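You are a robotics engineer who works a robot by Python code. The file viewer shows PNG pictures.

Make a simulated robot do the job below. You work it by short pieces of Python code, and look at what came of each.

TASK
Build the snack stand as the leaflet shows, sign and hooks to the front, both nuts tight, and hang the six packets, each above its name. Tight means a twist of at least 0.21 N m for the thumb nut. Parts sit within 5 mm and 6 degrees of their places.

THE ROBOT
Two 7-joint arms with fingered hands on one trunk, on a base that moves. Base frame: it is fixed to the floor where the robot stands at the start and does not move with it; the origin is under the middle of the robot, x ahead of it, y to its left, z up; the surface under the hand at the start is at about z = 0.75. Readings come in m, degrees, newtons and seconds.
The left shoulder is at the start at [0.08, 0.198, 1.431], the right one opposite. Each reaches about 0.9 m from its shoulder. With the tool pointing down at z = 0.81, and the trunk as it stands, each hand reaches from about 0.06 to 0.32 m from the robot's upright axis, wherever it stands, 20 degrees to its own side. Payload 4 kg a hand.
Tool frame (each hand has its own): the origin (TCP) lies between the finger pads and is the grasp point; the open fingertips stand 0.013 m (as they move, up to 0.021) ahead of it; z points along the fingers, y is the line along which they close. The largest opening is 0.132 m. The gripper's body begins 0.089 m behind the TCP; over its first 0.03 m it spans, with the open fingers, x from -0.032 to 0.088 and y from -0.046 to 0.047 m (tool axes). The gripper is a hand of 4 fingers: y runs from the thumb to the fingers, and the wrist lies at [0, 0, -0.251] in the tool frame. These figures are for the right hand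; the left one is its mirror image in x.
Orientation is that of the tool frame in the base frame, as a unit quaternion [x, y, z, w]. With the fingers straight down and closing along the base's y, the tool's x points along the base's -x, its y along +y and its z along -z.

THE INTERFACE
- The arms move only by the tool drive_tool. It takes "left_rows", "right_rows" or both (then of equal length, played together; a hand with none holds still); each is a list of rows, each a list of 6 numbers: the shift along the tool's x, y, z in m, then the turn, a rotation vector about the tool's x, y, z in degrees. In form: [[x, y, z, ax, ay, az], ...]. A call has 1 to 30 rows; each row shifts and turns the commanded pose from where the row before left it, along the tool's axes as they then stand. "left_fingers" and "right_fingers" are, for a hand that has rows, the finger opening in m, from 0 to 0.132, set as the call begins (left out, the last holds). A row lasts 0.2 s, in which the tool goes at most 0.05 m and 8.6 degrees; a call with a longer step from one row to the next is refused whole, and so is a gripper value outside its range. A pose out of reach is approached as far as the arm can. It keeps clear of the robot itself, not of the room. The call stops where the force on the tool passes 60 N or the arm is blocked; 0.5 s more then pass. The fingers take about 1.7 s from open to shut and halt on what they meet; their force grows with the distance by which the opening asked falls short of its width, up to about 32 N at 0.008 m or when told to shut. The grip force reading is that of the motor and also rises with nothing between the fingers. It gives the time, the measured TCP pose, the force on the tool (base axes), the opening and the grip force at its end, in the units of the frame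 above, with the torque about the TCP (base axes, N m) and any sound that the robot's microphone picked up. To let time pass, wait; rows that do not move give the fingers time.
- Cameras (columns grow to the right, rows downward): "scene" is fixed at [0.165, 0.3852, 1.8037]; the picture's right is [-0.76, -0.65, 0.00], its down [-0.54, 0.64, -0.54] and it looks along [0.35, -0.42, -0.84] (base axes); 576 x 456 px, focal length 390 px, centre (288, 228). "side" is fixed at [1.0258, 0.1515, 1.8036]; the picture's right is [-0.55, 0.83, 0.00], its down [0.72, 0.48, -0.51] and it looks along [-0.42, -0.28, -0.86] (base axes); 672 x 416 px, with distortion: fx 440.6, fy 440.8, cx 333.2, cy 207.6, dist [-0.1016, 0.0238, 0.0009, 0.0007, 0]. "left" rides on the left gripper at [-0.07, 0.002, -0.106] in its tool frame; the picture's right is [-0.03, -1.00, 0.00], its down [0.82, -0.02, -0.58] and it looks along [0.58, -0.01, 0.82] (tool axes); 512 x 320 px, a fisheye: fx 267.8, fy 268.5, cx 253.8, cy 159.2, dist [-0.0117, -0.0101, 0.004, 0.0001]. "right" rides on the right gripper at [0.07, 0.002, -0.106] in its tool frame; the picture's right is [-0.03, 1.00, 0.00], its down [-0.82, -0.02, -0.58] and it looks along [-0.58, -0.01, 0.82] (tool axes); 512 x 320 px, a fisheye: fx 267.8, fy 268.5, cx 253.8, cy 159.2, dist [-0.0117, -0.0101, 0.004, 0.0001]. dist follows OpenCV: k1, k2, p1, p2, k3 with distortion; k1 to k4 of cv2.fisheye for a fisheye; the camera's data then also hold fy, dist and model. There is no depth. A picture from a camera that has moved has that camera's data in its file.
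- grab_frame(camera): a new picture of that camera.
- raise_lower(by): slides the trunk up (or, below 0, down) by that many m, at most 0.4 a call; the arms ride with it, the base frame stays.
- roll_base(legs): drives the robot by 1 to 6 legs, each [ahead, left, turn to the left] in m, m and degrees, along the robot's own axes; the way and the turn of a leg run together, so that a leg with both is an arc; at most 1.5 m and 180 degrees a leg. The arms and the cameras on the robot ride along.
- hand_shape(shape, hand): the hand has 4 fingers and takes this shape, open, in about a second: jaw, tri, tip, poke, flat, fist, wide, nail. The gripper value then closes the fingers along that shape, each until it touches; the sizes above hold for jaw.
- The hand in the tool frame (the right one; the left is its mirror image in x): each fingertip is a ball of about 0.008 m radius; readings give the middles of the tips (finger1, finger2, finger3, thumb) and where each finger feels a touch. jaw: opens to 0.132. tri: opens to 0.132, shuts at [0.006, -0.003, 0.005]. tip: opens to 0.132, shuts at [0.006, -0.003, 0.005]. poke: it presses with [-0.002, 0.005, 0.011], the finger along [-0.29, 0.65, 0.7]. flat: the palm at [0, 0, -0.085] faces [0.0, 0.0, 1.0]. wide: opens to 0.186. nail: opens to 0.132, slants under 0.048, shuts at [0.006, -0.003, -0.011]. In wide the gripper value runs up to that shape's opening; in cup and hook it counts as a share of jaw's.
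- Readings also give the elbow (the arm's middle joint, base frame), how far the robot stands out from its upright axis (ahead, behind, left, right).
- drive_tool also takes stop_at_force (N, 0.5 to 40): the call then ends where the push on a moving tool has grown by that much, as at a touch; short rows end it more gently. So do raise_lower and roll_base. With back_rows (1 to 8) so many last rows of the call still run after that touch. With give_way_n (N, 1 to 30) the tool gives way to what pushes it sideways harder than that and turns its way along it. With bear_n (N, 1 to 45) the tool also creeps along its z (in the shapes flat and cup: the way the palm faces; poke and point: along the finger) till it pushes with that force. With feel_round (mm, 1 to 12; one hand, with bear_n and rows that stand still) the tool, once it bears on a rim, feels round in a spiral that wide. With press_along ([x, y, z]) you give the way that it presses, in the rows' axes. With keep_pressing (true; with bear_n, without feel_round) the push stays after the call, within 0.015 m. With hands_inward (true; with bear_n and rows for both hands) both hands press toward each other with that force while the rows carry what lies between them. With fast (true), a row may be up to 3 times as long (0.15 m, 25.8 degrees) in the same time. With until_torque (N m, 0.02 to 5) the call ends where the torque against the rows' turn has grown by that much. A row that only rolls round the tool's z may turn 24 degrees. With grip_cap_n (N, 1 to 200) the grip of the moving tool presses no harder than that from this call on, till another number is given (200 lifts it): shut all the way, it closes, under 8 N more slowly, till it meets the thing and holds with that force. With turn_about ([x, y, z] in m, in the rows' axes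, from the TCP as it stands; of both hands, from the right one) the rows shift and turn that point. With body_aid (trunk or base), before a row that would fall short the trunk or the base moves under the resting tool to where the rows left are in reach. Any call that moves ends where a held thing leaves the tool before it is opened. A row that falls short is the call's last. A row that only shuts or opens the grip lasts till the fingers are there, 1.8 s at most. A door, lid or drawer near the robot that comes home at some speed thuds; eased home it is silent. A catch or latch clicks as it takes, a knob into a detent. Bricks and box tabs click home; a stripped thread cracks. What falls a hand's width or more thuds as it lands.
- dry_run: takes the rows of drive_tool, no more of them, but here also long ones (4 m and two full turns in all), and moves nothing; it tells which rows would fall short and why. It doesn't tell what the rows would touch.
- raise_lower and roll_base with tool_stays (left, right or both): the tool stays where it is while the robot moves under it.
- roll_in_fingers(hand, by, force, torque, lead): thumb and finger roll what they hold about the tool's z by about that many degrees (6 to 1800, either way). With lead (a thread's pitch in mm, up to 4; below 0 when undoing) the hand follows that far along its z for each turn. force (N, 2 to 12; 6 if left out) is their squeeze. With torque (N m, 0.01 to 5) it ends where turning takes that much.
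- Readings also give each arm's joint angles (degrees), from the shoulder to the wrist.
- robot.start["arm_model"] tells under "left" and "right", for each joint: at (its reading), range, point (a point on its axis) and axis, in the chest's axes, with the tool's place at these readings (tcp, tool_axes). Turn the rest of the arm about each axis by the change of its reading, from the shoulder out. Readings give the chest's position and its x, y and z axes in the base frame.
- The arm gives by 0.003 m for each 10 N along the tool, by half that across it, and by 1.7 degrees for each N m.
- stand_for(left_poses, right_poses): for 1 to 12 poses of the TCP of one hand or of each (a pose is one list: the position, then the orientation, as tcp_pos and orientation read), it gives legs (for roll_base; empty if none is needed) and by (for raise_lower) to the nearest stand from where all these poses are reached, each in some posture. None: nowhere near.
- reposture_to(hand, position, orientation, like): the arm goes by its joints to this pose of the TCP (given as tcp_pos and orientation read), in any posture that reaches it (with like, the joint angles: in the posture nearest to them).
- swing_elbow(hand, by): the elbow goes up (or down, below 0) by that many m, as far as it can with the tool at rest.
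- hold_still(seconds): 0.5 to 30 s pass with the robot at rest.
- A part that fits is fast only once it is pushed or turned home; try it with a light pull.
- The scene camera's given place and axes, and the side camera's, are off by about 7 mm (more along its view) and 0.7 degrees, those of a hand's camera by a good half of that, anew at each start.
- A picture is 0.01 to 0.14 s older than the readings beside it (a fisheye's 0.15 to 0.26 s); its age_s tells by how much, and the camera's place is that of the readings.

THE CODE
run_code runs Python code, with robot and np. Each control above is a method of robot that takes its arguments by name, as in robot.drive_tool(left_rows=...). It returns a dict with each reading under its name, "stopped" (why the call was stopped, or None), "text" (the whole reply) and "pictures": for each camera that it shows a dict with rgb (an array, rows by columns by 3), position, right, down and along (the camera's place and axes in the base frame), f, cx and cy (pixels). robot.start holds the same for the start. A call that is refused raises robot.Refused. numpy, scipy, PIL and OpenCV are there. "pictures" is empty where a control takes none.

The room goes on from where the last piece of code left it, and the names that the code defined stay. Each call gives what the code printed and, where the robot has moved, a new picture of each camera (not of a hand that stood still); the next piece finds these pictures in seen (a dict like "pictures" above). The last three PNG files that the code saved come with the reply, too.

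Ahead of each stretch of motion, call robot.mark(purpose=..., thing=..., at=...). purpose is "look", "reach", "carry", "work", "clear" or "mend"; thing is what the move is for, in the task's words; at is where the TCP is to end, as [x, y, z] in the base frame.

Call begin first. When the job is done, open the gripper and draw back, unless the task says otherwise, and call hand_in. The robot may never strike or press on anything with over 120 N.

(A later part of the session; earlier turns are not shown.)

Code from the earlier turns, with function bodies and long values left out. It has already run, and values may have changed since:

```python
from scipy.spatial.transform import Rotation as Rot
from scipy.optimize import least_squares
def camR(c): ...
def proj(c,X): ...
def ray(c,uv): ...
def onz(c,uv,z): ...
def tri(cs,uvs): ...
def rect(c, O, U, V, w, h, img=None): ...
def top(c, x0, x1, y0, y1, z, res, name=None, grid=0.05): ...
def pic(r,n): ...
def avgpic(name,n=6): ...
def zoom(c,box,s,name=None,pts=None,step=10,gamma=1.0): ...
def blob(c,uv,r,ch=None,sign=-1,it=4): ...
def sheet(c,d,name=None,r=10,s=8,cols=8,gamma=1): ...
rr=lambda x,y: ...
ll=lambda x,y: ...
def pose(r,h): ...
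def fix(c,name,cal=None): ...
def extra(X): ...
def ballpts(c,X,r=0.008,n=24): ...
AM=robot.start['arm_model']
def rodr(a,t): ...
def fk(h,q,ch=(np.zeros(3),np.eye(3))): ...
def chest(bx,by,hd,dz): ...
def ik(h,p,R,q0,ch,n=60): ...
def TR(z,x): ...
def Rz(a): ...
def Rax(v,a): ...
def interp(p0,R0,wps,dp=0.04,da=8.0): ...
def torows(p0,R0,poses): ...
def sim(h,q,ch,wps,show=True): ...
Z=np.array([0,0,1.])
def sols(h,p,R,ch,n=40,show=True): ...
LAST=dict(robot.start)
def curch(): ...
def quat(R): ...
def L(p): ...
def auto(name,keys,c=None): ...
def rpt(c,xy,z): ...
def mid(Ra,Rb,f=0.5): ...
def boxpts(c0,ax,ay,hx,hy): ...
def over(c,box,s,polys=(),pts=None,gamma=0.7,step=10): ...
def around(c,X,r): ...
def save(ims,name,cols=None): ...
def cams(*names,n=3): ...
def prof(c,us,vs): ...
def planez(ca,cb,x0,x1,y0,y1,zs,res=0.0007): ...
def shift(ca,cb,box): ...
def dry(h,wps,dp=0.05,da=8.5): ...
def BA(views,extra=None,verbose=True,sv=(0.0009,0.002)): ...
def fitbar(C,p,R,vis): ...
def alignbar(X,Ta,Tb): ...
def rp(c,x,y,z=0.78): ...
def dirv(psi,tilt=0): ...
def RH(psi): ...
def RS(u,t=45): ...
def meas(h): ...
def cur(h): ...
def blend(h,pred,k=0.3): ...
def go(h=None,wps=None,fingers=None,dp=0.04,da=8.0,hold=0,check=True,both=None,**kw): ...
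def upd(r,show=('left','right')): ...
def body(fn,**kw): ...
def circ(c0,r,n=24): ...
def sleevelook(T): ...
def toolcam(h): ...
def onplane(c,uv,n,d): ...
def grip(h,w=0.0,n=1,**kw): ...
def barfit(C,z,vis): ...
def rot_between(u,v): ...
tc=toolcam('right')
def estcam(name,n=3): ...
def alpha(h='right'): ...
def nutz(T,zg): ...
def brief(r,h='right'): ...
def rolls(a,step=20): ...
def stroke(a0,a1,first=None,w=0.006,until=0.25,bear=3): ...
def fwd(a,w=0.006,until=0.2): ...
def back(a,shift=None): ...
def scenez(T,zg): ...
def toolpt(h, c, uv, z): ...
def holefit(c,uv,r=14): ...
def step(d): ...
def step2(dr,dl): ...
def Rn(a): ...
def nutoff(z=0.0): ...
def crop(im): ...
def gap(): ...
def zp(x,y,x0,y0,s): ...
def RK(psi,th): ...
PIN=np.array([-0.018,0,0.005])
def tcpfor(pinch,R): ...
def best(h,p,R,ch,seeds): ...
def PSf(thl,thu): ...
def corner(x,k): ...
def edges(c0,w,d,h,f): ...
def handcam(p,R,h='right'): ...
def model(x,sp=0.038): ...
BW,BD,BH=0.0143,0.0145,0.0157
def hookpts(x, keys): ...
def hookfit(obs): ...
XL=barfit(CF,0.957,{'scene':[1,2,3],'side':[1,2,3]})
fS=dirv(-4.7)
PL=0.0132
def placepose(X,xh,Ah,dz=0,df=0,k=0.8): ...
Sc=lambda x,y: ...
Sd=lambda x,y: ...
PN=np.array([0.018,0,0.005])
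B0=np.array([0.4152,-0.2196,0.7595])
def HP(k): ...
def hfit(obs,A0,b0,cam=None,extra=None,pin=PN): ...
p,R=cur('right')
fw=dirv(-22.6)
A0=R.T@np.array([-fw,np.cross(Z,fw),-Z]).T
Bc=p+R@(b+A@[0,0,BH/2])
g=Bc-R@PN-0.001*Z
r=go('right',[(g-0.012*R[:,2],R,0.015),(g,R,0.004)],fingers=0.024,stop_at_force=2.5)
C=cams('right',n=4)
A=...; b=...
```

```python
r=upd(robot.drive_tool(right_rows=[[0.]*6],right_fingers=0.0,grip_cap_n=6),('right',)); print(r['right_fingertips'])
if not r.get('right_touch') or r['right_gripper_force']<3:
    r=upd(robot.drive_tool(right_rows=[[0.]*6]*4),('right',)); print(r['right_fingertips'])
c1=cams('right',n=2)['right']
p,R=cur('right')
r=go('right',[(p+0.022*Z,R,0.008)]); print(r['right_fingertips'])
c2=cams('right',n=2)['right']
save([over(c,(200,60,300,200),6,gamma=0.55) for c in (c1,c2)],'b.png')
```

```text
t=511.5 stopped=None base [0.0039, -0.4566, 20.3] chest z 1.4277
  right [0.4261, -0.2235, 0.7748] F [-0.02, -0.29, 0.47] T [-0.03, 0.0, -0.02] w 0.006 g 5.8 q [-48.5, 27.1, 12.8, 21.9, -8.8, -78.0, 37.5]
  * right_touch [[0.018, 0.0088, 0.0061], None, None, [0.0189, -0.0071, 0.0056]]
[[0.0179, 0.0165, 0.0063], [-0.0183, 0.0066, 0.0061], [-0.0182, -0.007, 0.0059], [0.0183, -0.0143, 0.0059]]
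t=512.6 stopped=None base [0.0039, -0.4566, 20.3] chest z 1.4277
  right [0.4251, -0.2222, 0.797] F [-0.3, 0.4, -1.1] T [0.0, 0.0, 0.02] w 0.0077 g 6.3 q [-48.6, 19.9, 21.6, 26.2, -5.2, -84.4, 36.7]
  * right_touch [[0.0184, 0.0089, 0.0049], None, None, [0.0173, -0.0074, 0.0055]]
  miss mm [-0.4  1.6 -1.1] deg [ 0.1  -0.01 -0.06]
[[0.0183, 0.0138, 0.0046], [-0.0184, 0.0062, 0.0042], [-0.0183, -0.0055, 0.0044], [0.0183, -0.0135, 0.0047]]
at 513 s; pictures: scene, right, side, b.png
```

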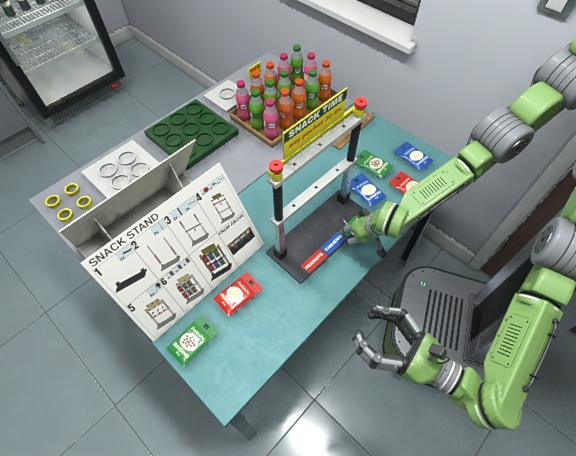

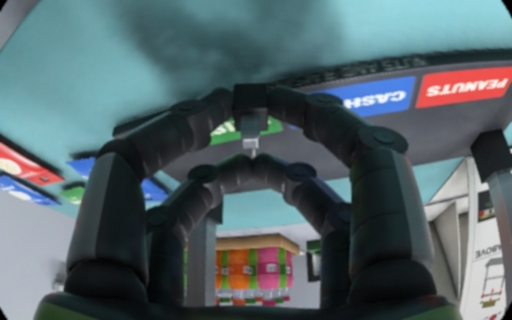

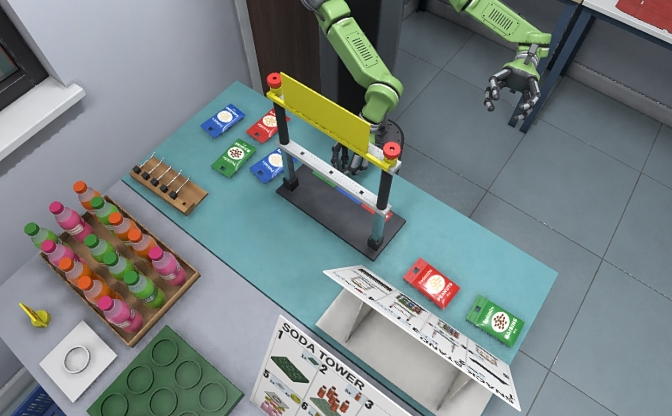

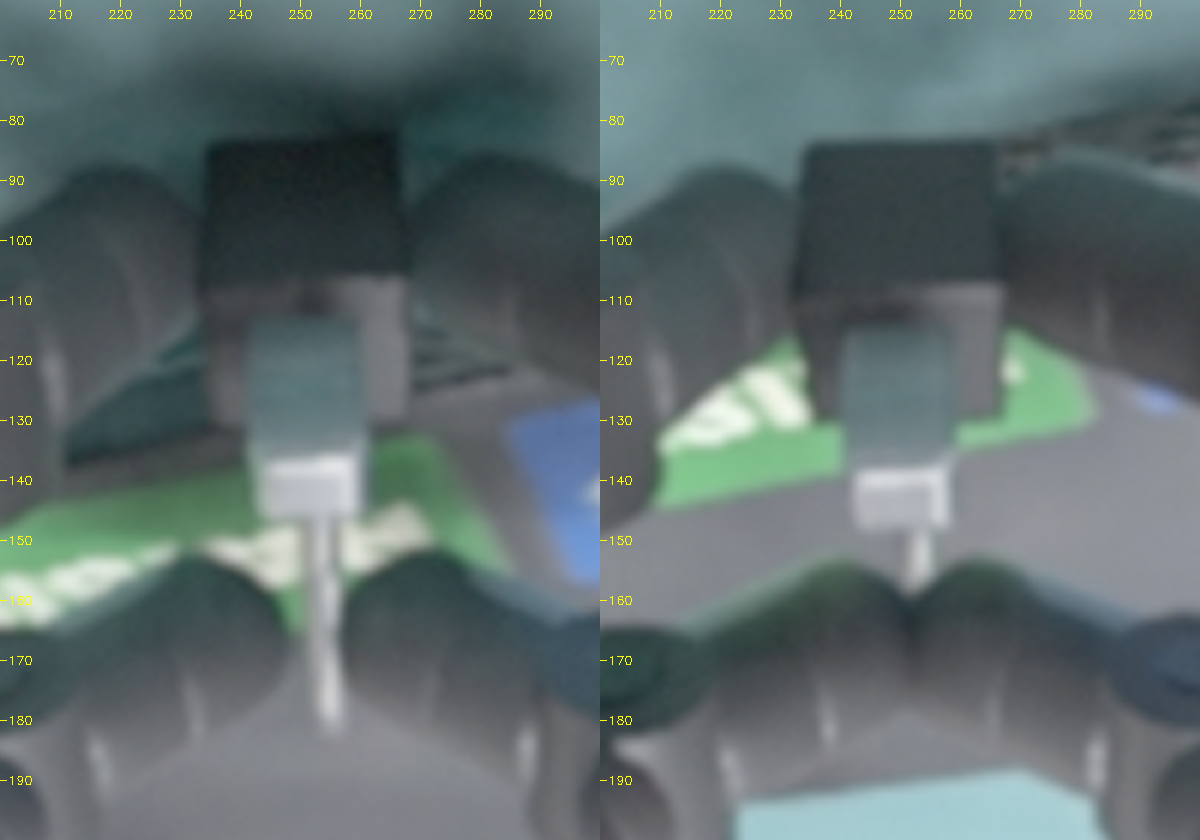

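```python
r=upd(robot.hold_still(seconds=3),('right',)); print(r['right_fingertips'])
c3=cams('right',n=2)['right']
save([over(c,(200,60,300,200),6,gamma=0.55) for c in (c2,c3)],'b.png')
```

```text
t=515.6 stopped=None base [0.0039, -0.4566, 20.3] chest z 1.4277
  right [0.425, -0.2222, 0.7968] F [0.0, 0.03, -0.31] T [0.01, -0.01, 0.02] w 0.0073 g 6.3 q [-48.6, 20.0, 21.5, 26.2, -5.3, -84.4, 36.7]
  * right_touch [[0.0176, 0.0082, 0.0052], None, None, [0.0178, -0.0073, 0.0057]]
[[0.018, 0.014, 0.0052], [-0.0184, 0.0062, 0.0042], [-0.0183, -0.0055, 0.0044], [0.0183, -0.0135, 0.0047]]
at 516 s; pictures: scene, side, b.png
```

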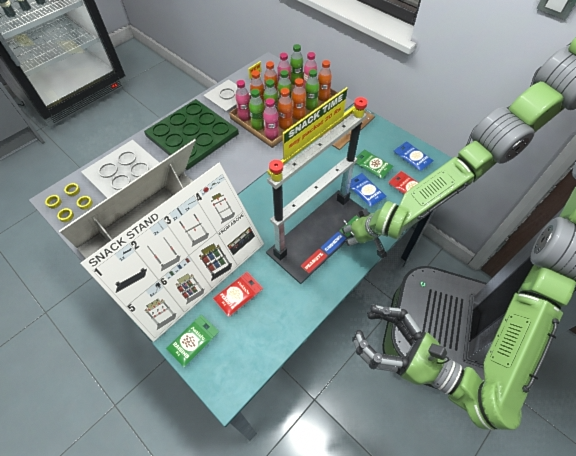

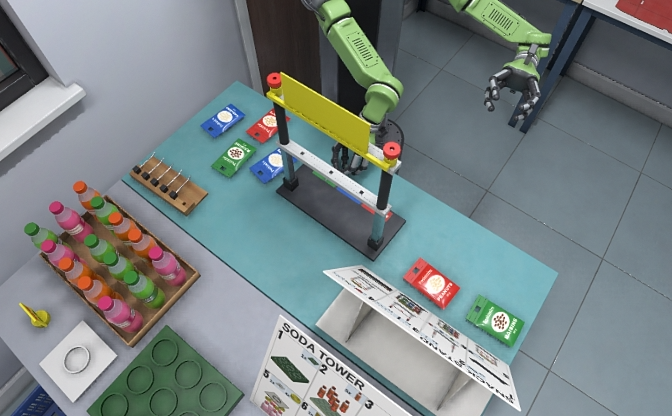

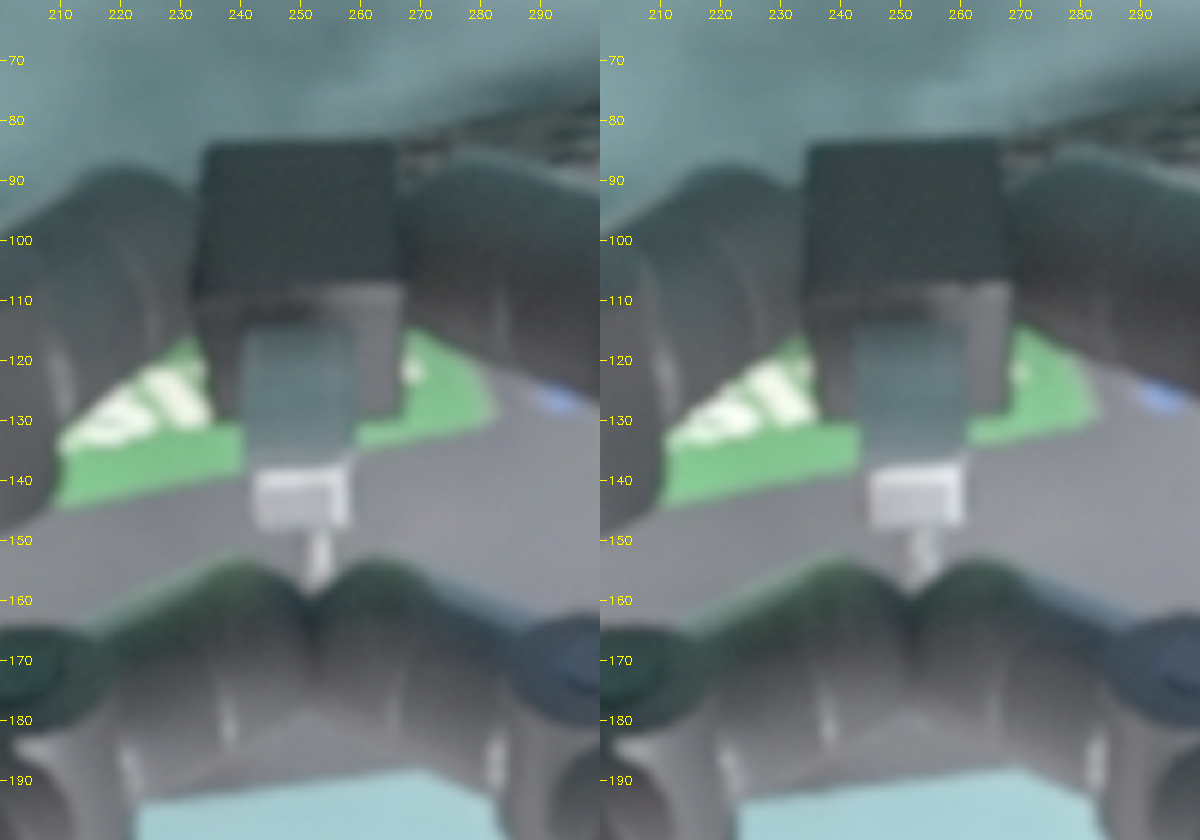

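```python
X2=XL[2].copy()
def PP(a,h,th,X=X2): R=RK(-4.7,th); return X+a*fS+h*Z-R@PN,R
robot.mark(purpose='mend',thing='fallen hook (swing it upright on the lower bar)',at=[float(v) for v in PP(0.023,0.015,55)[0]])
wps=[(*PP(-0.10,-0.10,40),0.025),(*PP(-0.060,-0.058,48),0.015)]
r=go('right',wps,da=5); print(r['right_fingertips'])
C=cams('right','scene','side',n=3)
save([over(C['right'],(170,60,330,260),4,gamma=0.55),over(C['scene'],around(C['scene'],X2,40),10)],'b.png')
```

```text
t=517.8 stopped=None base [0.0039, -0.4566, 20.3] chest z 1.4277
  right [0.497, -0.1763, 0.9169] F [-0.1, -0.4, 0.7] T [0.02, 0.01, 0.02] w 0.0073 g 6.4 q [-50.0, 13.3, 30.9, 36.6, -23.4, -86.5, 22.0]
  * right_touch [[0.0175, 0.0091, 0.0046], None, None, [0.019, -0.0075, 0.005]]
  miss mm [ 0.9 -0.3 -0.5] deg [-0.05  0.16  0.03]
[[0.018, 0.014, 0.0052], [-0.0184, 0.0062, 0.0042], [-0.0183, -0.0055, 0.0044], [0.0183, -0.0135, 0.0047]]
at 518 s; pictures: scene, right, side, b.png
```

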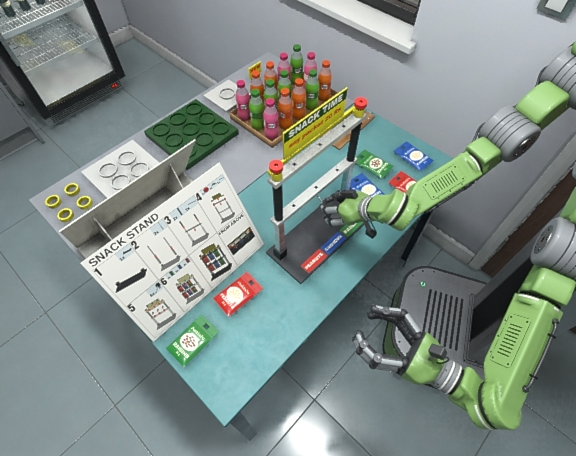

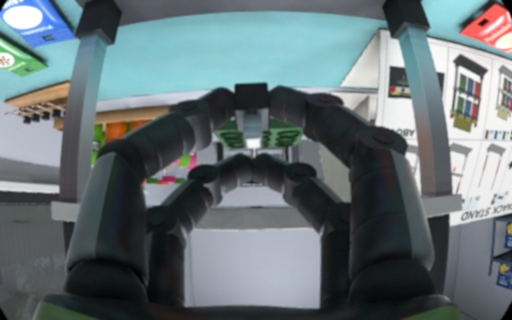

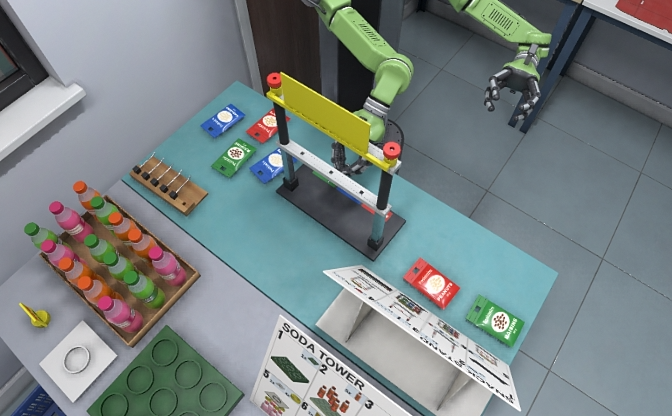

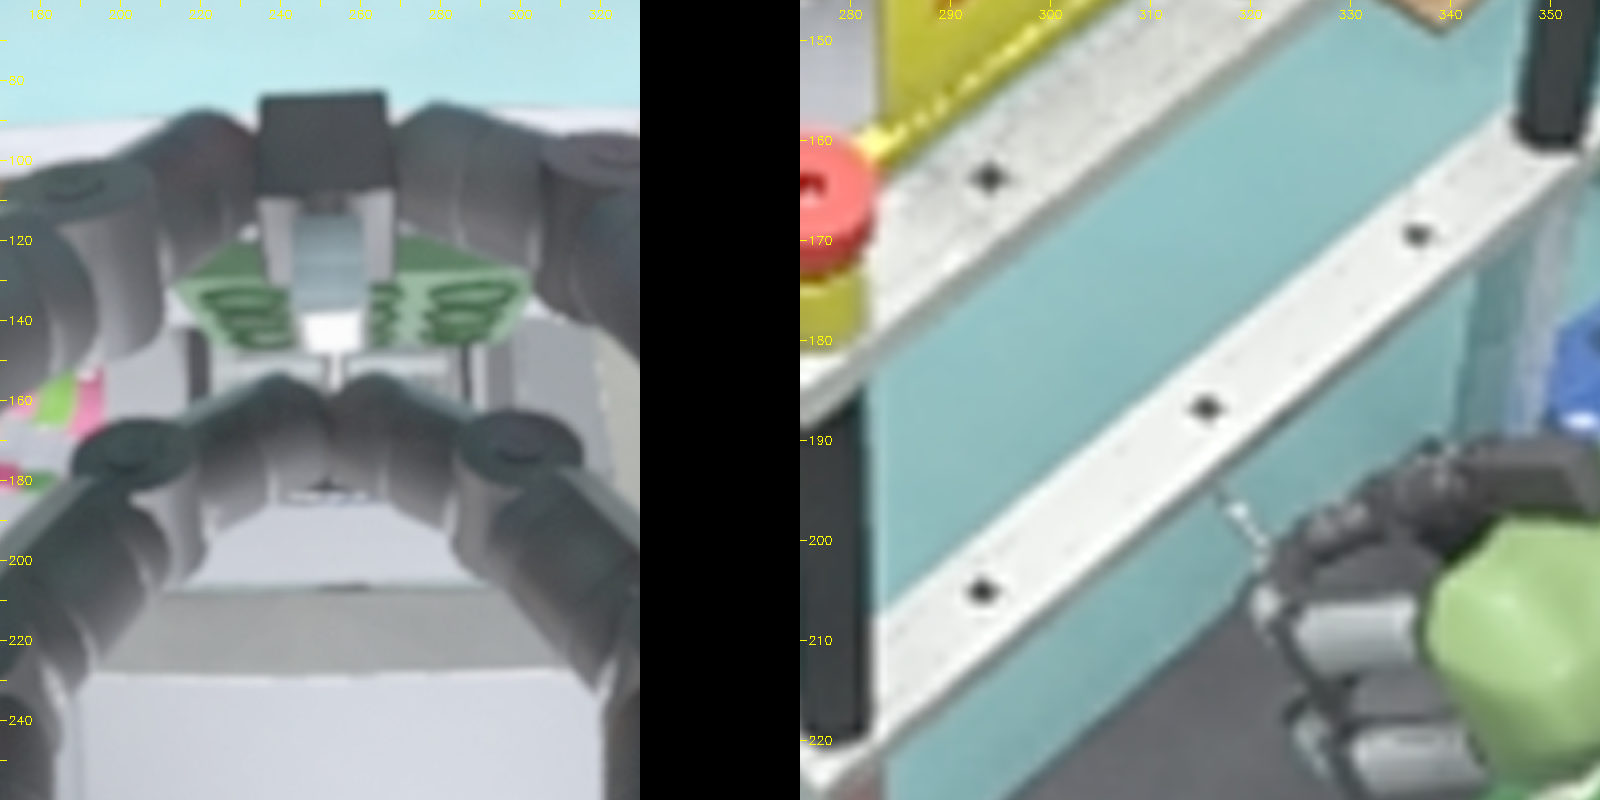

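```python
r=go('right',[(*PP(-0.062,-0.008,48),0.007)],stop_at_force=4); print(r['right_fingertips'])
C=cams('right','scene','side',n=3)
save([over(C['right'],(190,40,310,190),6,gamma=0.55),over(C['scene'],around(C['scene'],X2,40),10)],'b.png')
```

```text
t=520.2 stopped=None base [0.0039, -0.4566, 20.3] chest z 1.4277
  right [0.4935, -0.1766, 0.9678] F [-0.3, 0.1, -0.3] T [0.03, -0.05, 0.01] w 0.0061 g 5.8 q [-50.3, 8.0, 39.2, 42.6, -18.5, -94.5, 18.7]
  * right_touch [[0.0178, 0.0086, 0.0045], None, None, [0.0179, -0.0069, 0.0038]]
  miss mm [-0.6 -0.8  0.4] deg [0.06 0.15 0.08]
[[0.0182, 0.0114, 0.0044], [-0.0184, 0.0062, 0.0042], [-0.0183, -0.0055, 0.0044], [0.018, -0.0114, 0.0044]]
at 520 s; pictures: scene, right, side, b.png
```

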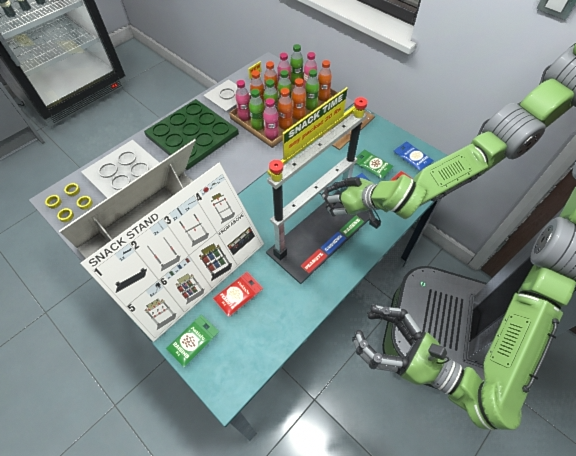

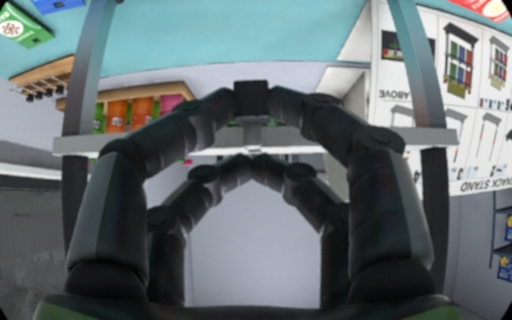

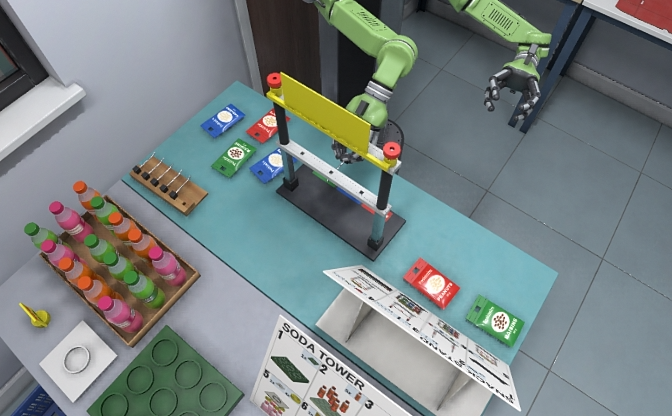

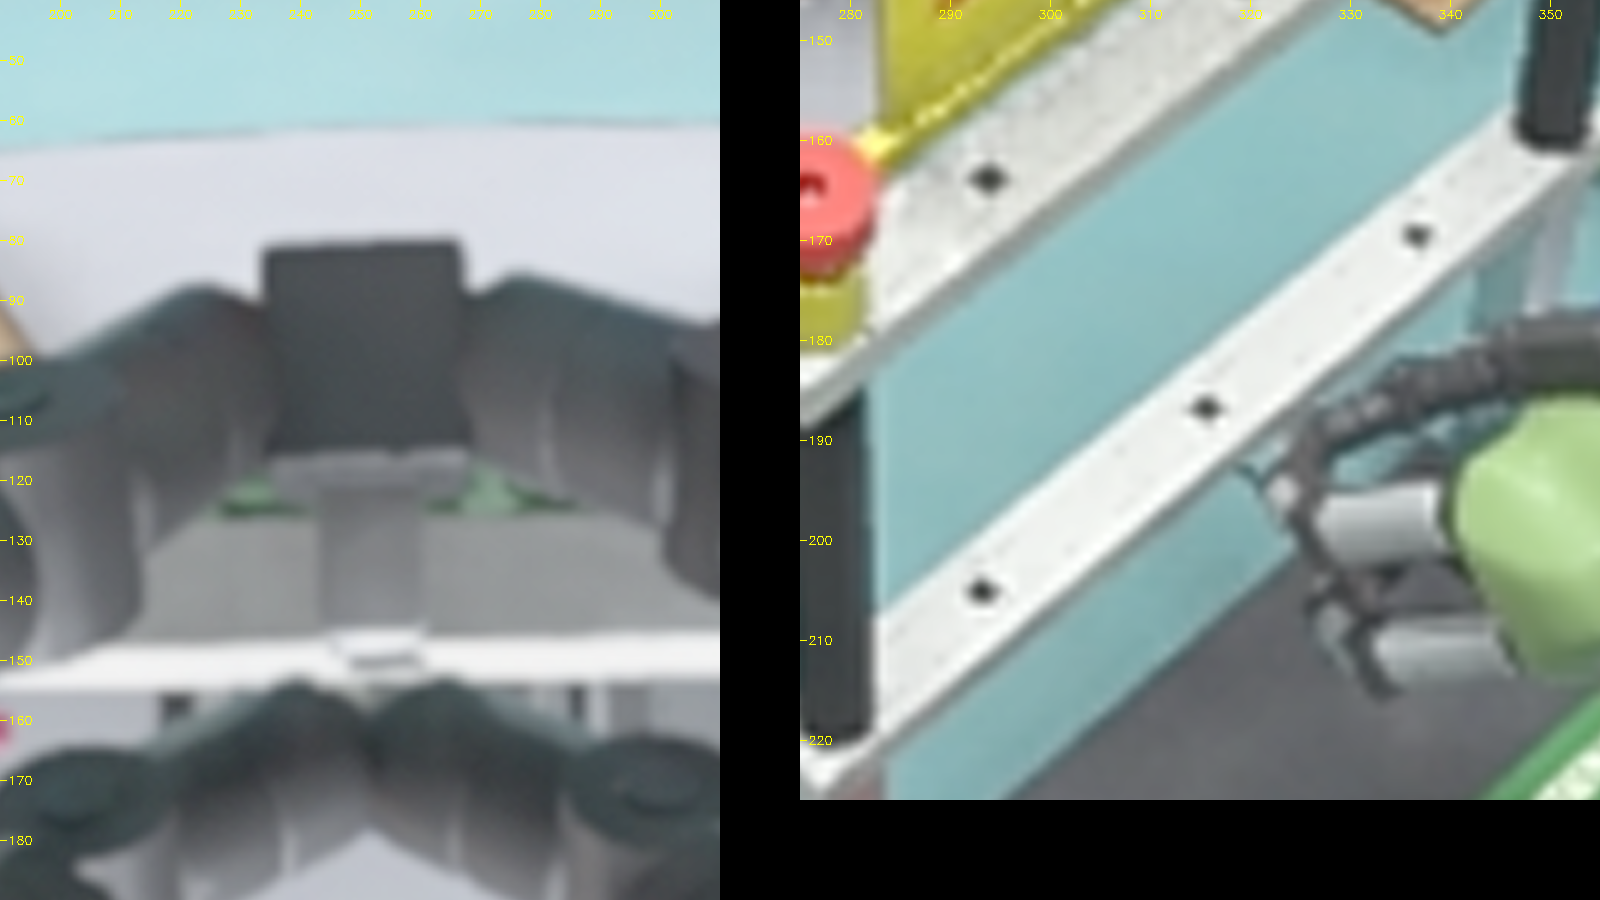

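```python
b0,A0=hfit({(1,-1,1):(234.5,84),(1,1,1):(266.2,82.8),(1,-1,0):(234.4,109),(1,1,0):(268,107.2),(-1,-1,0):(236,131),(-1,1,0):(268.5,129.5),'peg':(252.8,142.8)},A,b)
A1=Rax(A0[:,1],40)@A0
b1,A1=hfit({(1,-1,1):(233.5,81.3),(1,1,1):(266.8,79.8),(1,-1,0):(234.6,116.3),(1,1,0):(268,114.7),(-1,-1,0):(236,120),(-1,1,0):(267.5,118.5),'peg':(252.8,148)},A1,b0)
print(proj(tc,[[0.0182,0.0114,0.0044],[0.018,-0.0114,0.0044]]))
def showhook(c,b,A,box=(190,40,310,190),s=6):
    t=dict(tc); t['rgb']=c['rgb']; P=lambda ks: np.array([HP(k) for k in ks])@A.T+b
    sq=lambda z,w: np.array([[w,w,z],[w,-w,z],[-w,-w,z],[-w,w,z]])@A.T+b
    return over(t,box,s,gamma=0.55,polys=[P([(1,1,0),(1,-1,0),(-1,-1,0),(-1,1,0)]),P([(1,1,1),(1,-1,1),(-1,-1,1),(-1,1,1)]),sq(-PL,0.003),np.array([[-0.007,0,0.0065],HP('bend'),HP('tip'),HP('bend')])@A.T+b])
save([showhook(C['right'],b1,A1)],'b.png')
```

```text
b [ 0.0151  0.0015 -0.0034] rot (hook axes) [1.3 1.5 0.4] pinch [-0.2 -1.3  9. ] res 0.67 wire angle -69.5
b [0.014  0.0014 0.0001] rot (hook axes) [-0.2 -3.6 -0.1] pinch [-2.  -1.2  6. ] res 0.79 wire angle -33.1
[[273.37609162 105.06601467]
 [223.57460425 106.84167276]]
at 520 s; pictures: b.png
```

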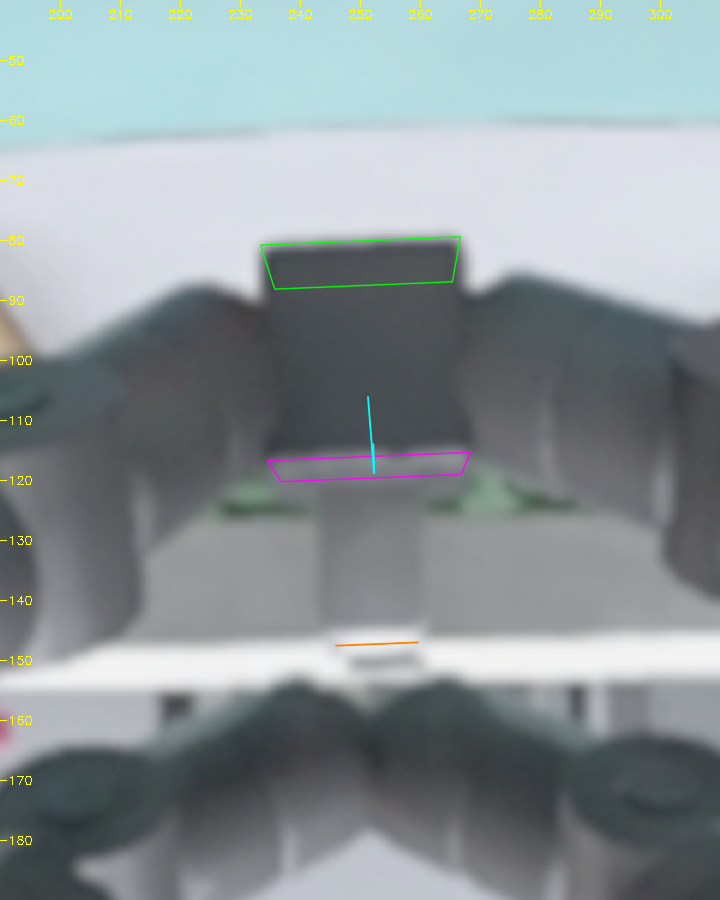

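```python
def RLt(psi,th):   # left hand, camera on top, pointing psi, th from vertical
    f=dirv(psi); t=np.radians(th); return TR(f*np.sin(t)-Z*np.cos(t), -f*np.cos(t)-Z*np.sin(t))
qR=np.array(LAST['right_joint angles']); qL=np.array(LAST['left_joint angles']); ch=curch()
for psi in (80,):
    Bd=np.array([0.395,-0.24,0.760]); Rd=RK(psi,45)
    print('right'); Q=sim('right',qR,ch,[(PP(-0.075,-0.05,48)[0],PP(0,0,48)[1]),(np.array([0.42,-0.22,0.85]),RK(40,45)),(Bd-Rd@PN,Rd),(Bd-Rd@PN-0.12*Rd[:,2],Rd)])
    H=np.array([0.41,-0.26,0.98]); RR=RK(psi,100); RL_=RLt(psi-180,105)
    Q=sim('right',Q[-1],ch,[(H-0.12*RR[:,2],RK(psi,85)),(H-RR@PIN,RR),(H-0.06*RR[:,2],RK(60,75)),(np.array([0.46,-0.18,1.0]),RK(-4.7,25))])
    print('left'); RP=RLt(psi-180,20); Pg=np.array([0.395,-0.24,0.774])
    Q=sim('left',qL,ch,[(np.array([0.36,-0.1,0.92]),RLt(-50,45)),(Pg-RP@PN-0.04*RP[:,2],RP),(Pg-RP@PN,RP),(Pg+[0,0,0.06],RP),(H,RLt(psi-180,90)),(H,RL_)])
```

```text
right
[ 0.481 -0.175  0.925] [-52  11  33  39 -22 -90  23] err 0.000 elbow [ 0.2  -0.44  1.17]
[ 0.42 -0.22  0.85] [-44 -24  42  61 -15 -45 -39] err 0.000 elbow [ 0.16 -0.6   1.13]
[ 0.397 -0.231  0.776] [ -23  -14   27   54   56  -43 -146] err 0.000 elbow [ 0.17 -0.59  1.11]
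[ 0.382 -0.315  0.861] [ -10  -38   42   76   59  -63 -139] err 0.000 elbow [ 0.1  -0.64  1.13]
[ 0.389 -0.376  0.959] [  24  -36   32   73  118  -99 -170] err 0.000 elbow [ 0.07 -0.6   1.12]
[ 0.41  -0.262  0.961] [   1    0  -22   96  124  -79 -172] err 0.051 elbow [ 0.12 -0.62  1.09]
[ 0.4   -0.318  0.97 ] [ -12  -23  -17  120   84  -32 -164] err 0.038 elbow [ 0.03 -0.69  1.12]
[ 0.46 -0.18  1.  ] [ -45   33  -11   91   22 -128   18] err 0.000 elbow [ 0.23 -0.44  1.14]
left
[ 0.36 -0.1   0.92] [  29  -28   77   30   78 -107   19] err 0.000 elbow [ 0.06 -0.19  1.2 ]
[ 0.395 -0.242  0.822] [ -9  -9  57  26  49 -99   5] err 0.000 elbow [ 0.13 -0.21  1.18]
[ 0.392 -0.255  0.785] [-11  -4  49  25  46 -91   2] err 0.000 elbow [ 0.14 -0.22  1.16]
[ 0.395 -0.24   0.834] [  -9  -10   60   27   50 -101    6] err 0.000 elbow [ 0.13 -0.21  1.18]
[ 0.41 -0.26  0.98] [   7   52  -19   21  139 -163   31] err 0.017 elbow [ 0.24 -0.12  1.2 ]
[ 0.41 -0.26  0.98] [   7   55  -19    9  146 -164   26] err 0.053 elbow [ 0.25 -0.12  1.21]
at 520 s; pictures: none, as the robot has not moved
```

```python
def transfer(H,psi,tilt,rho,thp,thf):
    # t: the hook's top, toward the right hand; w: wire direction (rho=0 down, 90 toward the robot)
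    t=-dirv(psi,tilt); dn=-Z-t*(-Z@t); dn/=np.linalg.norm(dn); bk=np.cross(dn,t); bk*=np.sign(-bk@dirv(psi-90))
    w=np.cos(np.radians(rho))*dn+np.sin(np.radians(rho))*bk; a,b_=np.radians(thp),np.radians(thf)
    RR=TR(-t*np.cos(b_)-w*np.sin(b_),w); RL_=TR(t*np.cos(a)-w*np.sin(a),w)
    return (H+0.009*t-RR@PIN,RR),(H-0.008*t-RL_@PN,RL_),w,t
sR=[[0,15,25,55,25,-110,-20],[0,-20,40,75,60,-60,-120],[0,-20,40,75,100,-70,-90],[0,-10,30,70,90,-60,-40]]
sL=[[0,-10,55,30,50,-100,5],[0,-25,75,30,90,-100,20],[0,-10,55,40,110,-100,90],[0,-10,55,40,110,-100,-60]]
res=[]
for H in ([0.40,-0.30,0.95],[0.40,-0.20,0.95],[0.40,-0.40,0.95],[0.42,-0.25,1.05]):
  for psi in (90,105,120):
    for rho in (45,70,90,115):
        (pR,RR),(pL,RL_),w,t=transfer(np.array(H),psi,0,rho,25,25)
        a=best('right',pR,RR,ch,sR); b_=best('left',pL,RL_,ch,sL)
        if a[0]>0 and b_[0]>0: res.append((round(min(a[0],b_[0])),H,psi,rho,np.round(a[1]).astype(int).tolist(),np.round(b_[1]).astype(int).tolist()))
res.sort(key=lambda t:-t[0]); [print(r_) for r_ in res[:16]]; print(AM['left']['lo'],AM['left']['hi'])
```

```text
(39, [0.42, -0.25, 1.05], 105, 90, [-5, -28, 19, 95, 110, -64, -78], [18, -29, 62, 43, 125, -108, 110])
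(38, [0.4, -0.3, 0.95], 120, 90, [11, -14, 14, 68, 124, -103, -80], [10, -37, 49, 47, 126, -82, 80])
(38, [0.4, -0.4, 0.95], 105, 90, [35, -36, 40, 58, 126, -115, -81], [-7, -31, 47, 44, 126, -79, 80])
(38, [0.4, -0.4, 0.95], 105, 115, [33, -34, 27, 82, 116, -112, -46], [-7, -38, 59, 44, 112, -75, 111])
(35, [0.4, -0.3, 0.95], 105, 115, [5, -31, 22, 85, 107, -77, -56], [12, -30, 58, 37, 112, -97, 119])
(35, [0.4, -0.2, 0.95], 120, 115, [-9, -14, 22, 69, 106, -78, -54], [27, -30, 58, 37, 112, -97, 119])
(34, [0.4, -0.3, 0.95], 105, 90, [5, -24, 12, 79, 123, -79, -93], [13, -23, 47, 36, 125, -102, 91])
(34, [0.4, -0.2, 0.95], 120, 90, [-9, -6, 10, 65, 122, -80, -91], [28, -24, 48, 36, 125, -102, 91])
(34, [0.42, -0.25, 1.05], 105, 115, [-5, -33, 30, 96, 94, -69, -37], [18, -33, 71, 42, 114, -107, 137])
(33, [0.42, -0.25, 1.05], 120, 70, [1, -13, 16, 76, 129, -95, -92], [17, -38, 56, 54, 131, -92, 79])
(32, [0.4, -0.3, 0.95], 120, 115, [10, -21, 25, 73, 112, -102, -48], [10, -44, 60, 48, 112, -77, 111])
(31, [0.4, -0.4, 0.95], 90, 115, [30, -43, 24, 91, 110, -89, -58], [-4, -23, 55, 33, 112, -95, 118])
(31, [0.42, -0.25, 1.05], 120, 90, [2, -20, 25, 81, 118, -91, -67], [17, -45, 64, 56, 120, -87, 100])
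(30, [0.4, -0.4, 0.95], 90, 90, [31, -36, 14, 84, 124, -92, -91], [-4, -16, 44, 32, 125, -99, 90])
(29, [0.42, -0.25, 1.05], 105, 70, [-5, -21, 11, 89, 126, -69, -107], [18, -22, 54, 41, 135, -113, 91])
(28, [0.4, -0.3, 0.95], 105, 70, [5, -15, 4, 70, 136, -89, -118], [13, -14, 37, 32, 135, -110, 72])
[-107.  -66.  -26.    2. -164. -164. -172.] [107. 124.  95. 147. 164. 164. 172.]
at 520 s; pictures: none, as the robot has not moved
```

```python
psiD=70; Bd=np.array([0.392,-0.27,0.7605]); Rd=RK(psiD,46)
H=np.array([0.405,-0.29,0.94]); (pRt,RRt),(pLt,RLt_),wv,tv=transfer(H,108,0,90,25,25)
print('right'); W1=[(*PP(-0.095,-0.025,48),0.015),(np.array([0.42,-0.22,0.86]),RK(30,46),0.025),(Bd-Rd@PN+0.015*Z,Rd,0.02)]
Q=sim('right',qR,ch,W1+[(Bd-Rd@PN-0.05*Rd[:,2],Rd),(pRt-0.14*RRt[:,2],mid(Rd,RRt,0.8))])
Q=sim('right',Q[-1],ch,[(pRt-0.04*RRt[:,2],RRt),(pRt,RRt),(np.array([0.45,-0.2,1.0]),RK(-4.7,25))])
print('left'); RP=RLt(psiD-180,25); Pg=Bd+[0,0,0.014]
Q=sim('left',qL,ch,[(np.array([0.34,-0.12,0.92]),RLt(-60,45)),(Pg-RP@PN-0.04*RP[:,2],RP),(Pg-RP@PN,RP),(Pg+[0,0,0.05],RP),(pLt,RLt_),(pLt-0.08*RLt_[:,2],RLt_)])
print(np.degrees(Rot.from_matrix(RP.T@RLt_).magnitude()),np.degrees(Rot.from_matrix(Rd.T@RRt).magnitude()),np.round(RRt,2),np.round(RLt_,2))
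```

```text
right
[ 0.461 -0.173  0.95 ] [-54   7  38  42 -19 -96  24] err 0.000 elbow [ 0.19 -0.45  1.17]
[ 0.42 -0.22  0.86] [-49 -22  41  61 -23 -56 -18] err 0.000 elbow [ 0.16 -0.58  1.12]
[ 0.395 -0.262  0.792] [ -24  -25   33   60   47  -35 -134] err 0.000 elbow [ 0.14 -0.62  1.11]
[ 0.383 -0.295  0.812] [ -20  -34   36   68   50  -41 -135] err 0.000 elbow [ 0.11 -0.64  1.12]
[ 0.372 -0.44   0.94 ] [  41  -39   48   56  119 -127  -88] err 0.000 elbow [ 0.11 -0.59  1.14]
[ 0.384 -0.341  0.94 ] [ 15 -34  42  52 125 -95 -93] err 0.000 elbow [ 0.11 -0.61  1.13]
[ 0.389 -0.301  0.94 ] [  5 -32  41  51 126 -84 -98] err 0.000 elbow [ 0.12 -0.62  1.13]
[ 0.45 -0.2   1.  ] [-45  -6  83  14   7 -99  11] err 0.000 elbow [ 0.21 -0.47  1.26]
left
[ 0.34 -0.12  0.92] [  28  -28   76   30   81 -116   18] err 0.000 elbow [ 0.06 -0.19  1.19]
[ 0.393 -0.267  0.823] [ -11   -2   50   26   54 -105   -1] err 0.000 elbow [ 0.15 -0.22  1.17]
[ 0.387 -0.283  0.787] [-13   2  42  25  52 -97  -4] err 0.000 elbow [ 0.16 -0.22  1.16]
[ 0.392 -0.27   0.824] [ -11   -3   50   26   55 -105    0] err 0.000 elbow [ 0.15 -0.22  1.17]
[ 0.412 -0.266  0.94 ] [  14  -22   66    2  127 -101   77] err 0.000 elbow [ 0.08 -0.19  1.18]
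[ 0.358 -0.208  0.94 ] [  31  -22   66    2  124 -118   86] err 0.000 elbow [ 0.06 -0.18  1.18]
143.88452685687545 94.0953417088364 [[-0.99 -0.    0.12]
 [ 0.12 -0.    0.99]
 [-0.    1.    0.  ]] [[-0.73  0.    0.68]
 [-0.68  0.   -0.73]
 [-0.   -1.    0.  ]]
at 520 s; pictures: none, as the robot has not moved
```

```python
robot.mark(purpose='mend',thing='fallen hook (lay it down for the left hand)',at=[float(v) for v in Bd-Rd@PN])
r=go('right',W1[:2]+[(Bd-Rd@PN+0.02*Z,Rd,0.02)],da=6); print(r['right_fingertips'])
C=cams('right','scene','side',n=3)
save([over(C['right'],(170,20,330,200),4,gamma=0.55),over(C['scene'],around(C['scene'],Bd,40),9)],'b.png')
```

```text
t=524.0 stopped=None base [0.0039, -0.4566, 20.3] chest z 1.4294
  right [0.3947, -0.2636, 0.7965] F [-1.2, -0.9, -1.4] T [0.0, 0.04, 0.0] w 0.006 g 6.0 q [-24.1, -25.8, 33.1, 61.4, 46.2, -35.7, -132.1]
  * right_touch [[0.018, 0.0076, 0.004], None, None, [0.0182, -0.0074, 0.004]]
  miss mm [-0.3 -2.  -0.4] deg [ 0.05 -0.09 -0.02]
[[0.0182, 0.0114, 0.0044], [-0.0184, 0.0062, 0.0042], [-0.0183, -0.0055, 0.0044], [0.0181, -0.0099, 0.004]]
at 524 s; pictures: scene, right, left, side, b.png
```

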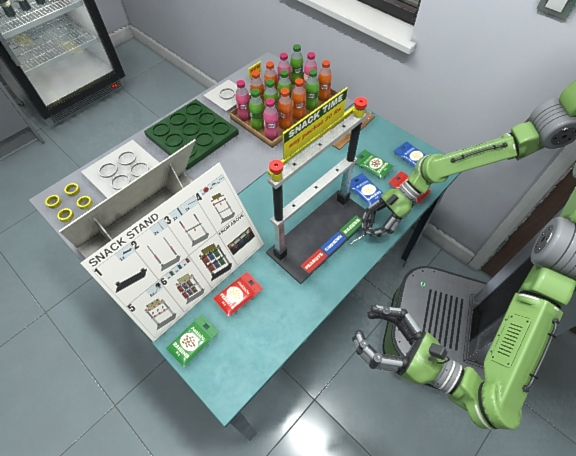

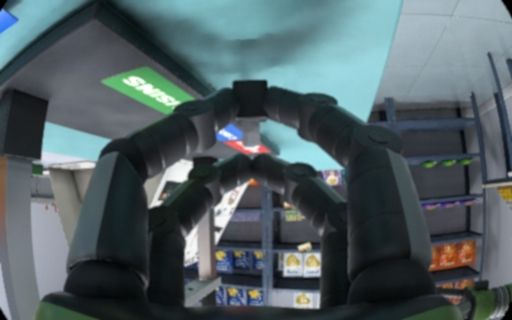

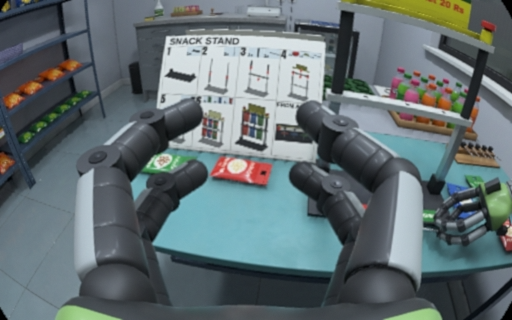

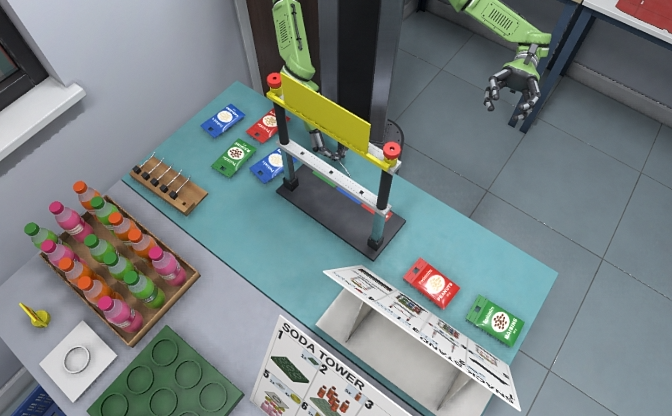

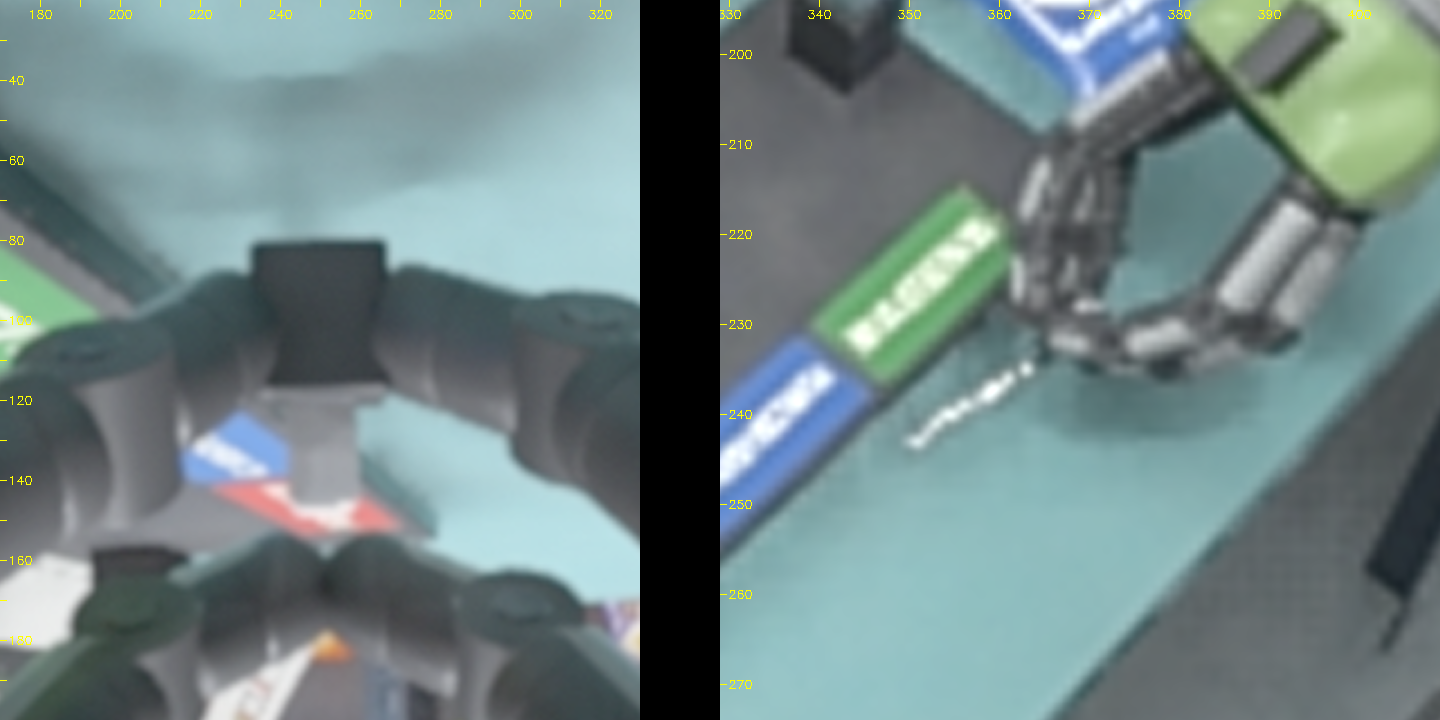

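```python
r=go('right',[(Bd-Rd@PN+0.008*Z,Rd,0.006),(Bd-Rd@PN-0.001*Z,Rd,0.002)],stop_at_force=2.5); print(r['right_fingertips'])
C=cams('right','scene',n=3)
save([over(C['right'],(170,20,330,200),4,gamma=0.55),over(C['scene'],around(C['scene'],Bd,40),9)],'b.png')
```

```text
t=525.7 stopped=None base [0.0039, -0.4566, 20.3] chest z 1.4295
  right [0.396, -0.26, 0.7768] F [0.2, -0.1, 1.3] T [-0.04, -0.02, 0.01] w 0.0059 g 5.6 q [-24.3, -21.5, 28.9, 58.1, 48.9, -32.6, -136.8]
  * right_touch [[0.0192, 0.0084, 0.0047], None, None, [0.0182, -0.0075, 0.0036]]
  miss mm [1.  1.6 0.9] deg [ 0.14 -0.15 -0.14]
[[0.0182, 0.0114, 0.0044], [-0.0184, 0.0062, 0.0042], [-0.0183, -0.0055, 0.0044], [0.0181, -0.0099, 0.004]]
at 526 s; pictures: scene, right, side, b.png
```

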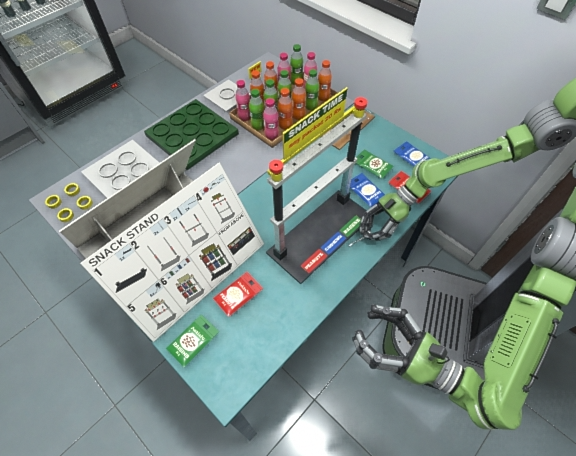

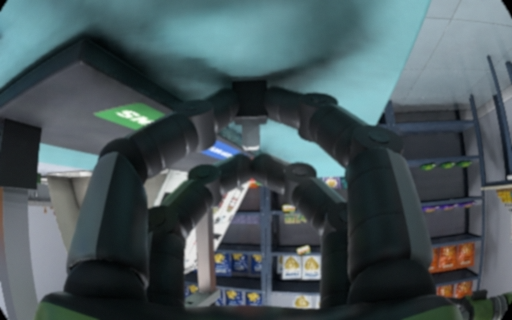

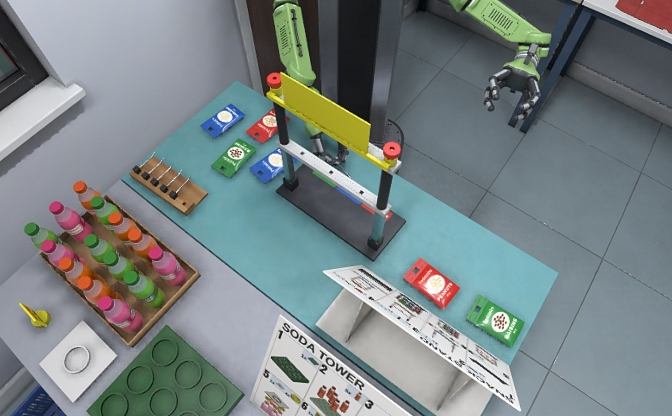

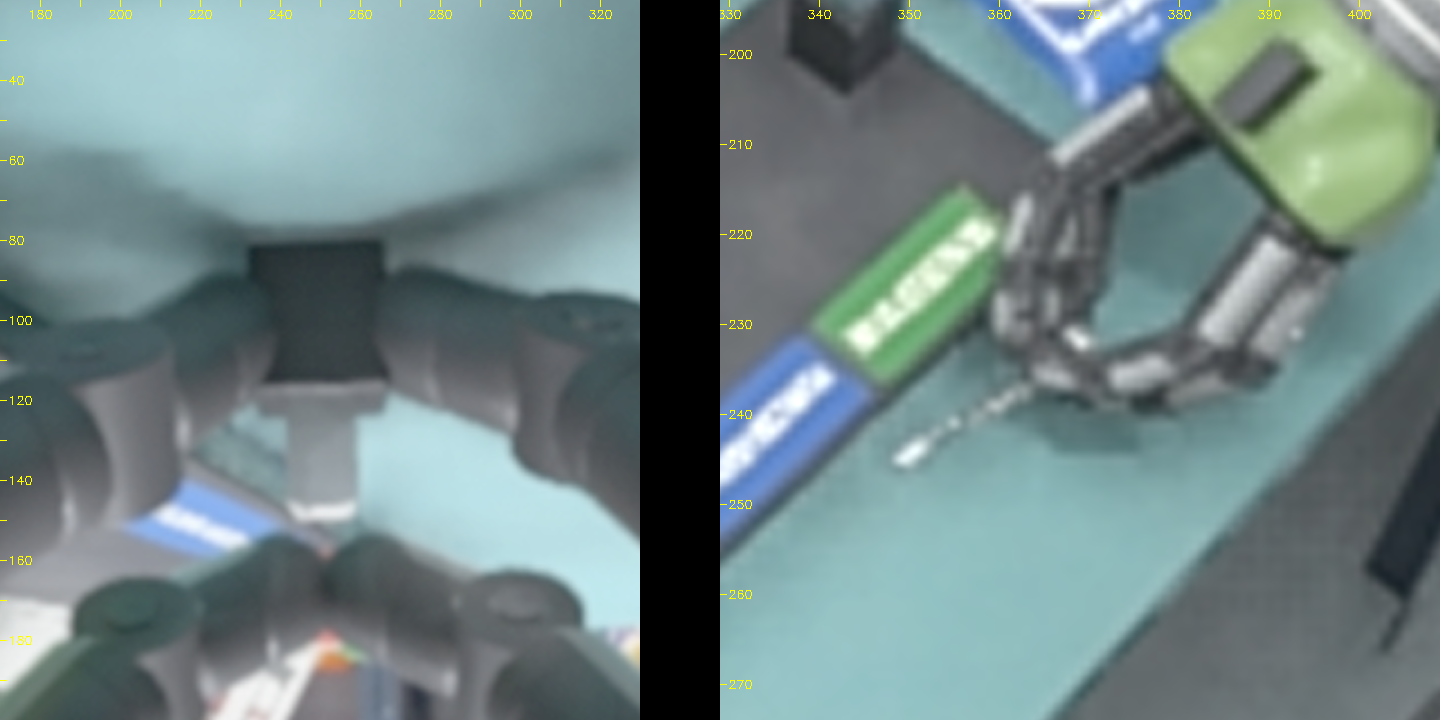

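```python
p,R=cur('right')
r=go('right',[(p-0.003*Z,R,0.0015)],stop_at_force=2.0)
p,R=cur('right')
pw=pRt-0.13*RRt[:,2]; Rw=mid(Rd,RRt,0.9)
r=go('right',[(p,R),(p-0.012*R[:,2]+0.004*Z,R),(p-0.05*R[:,2]+0.015*Z,R,0.02),(pw,Rw)],fingers=0.026)
C=cams('right','scene','side','left',n=4)
save([over(C['scene'],around(C['scene'],Bd,26),15),over(C['side'],around(C['side'],Bd,26),15)],'b.png')
```

```text
t=526.6 stopped=stopped in row 2 (right hand): the force on the tool changed by as much as was asked; the  base [0.0039, -0.4566, 20.3] chest z 1.4294
  right [0.3958, -0.2605, 0.7753] F [-0.1, -0.6, 0.8] T [0.01, 0.0, 0.04] w 0.0059 g 5.9 q [-24.4, -21.7, 29.1, 58.2, 48.6, -32.7, -136.4]
  * right_touch [[0.018, 0.0077, 0.0053], None, None, [0.018, -0.008, 0.004]]
  miss mm [0.5 0.6 2.1] deg [ 0.04 -0.02 -0.07]
t=531.6 stopped=None base [0.0039, -0.4566, 20.3] chest z 1.4294
  right [0.3722, -0.4302, 0.9403] F [0.2, -0.5, 0.2] T [0.04, 0.0, 0.06] w 0.025 g 0.1 q [39.2, -36.7, 43.6, 56.1, 123.1, -124.6, -83.0]
  miss mm [-1.3  0.2  0.3] deg [-0.21 -0.08 -0.16]
at 532 s; pictures: scene, right, side, b.png
```

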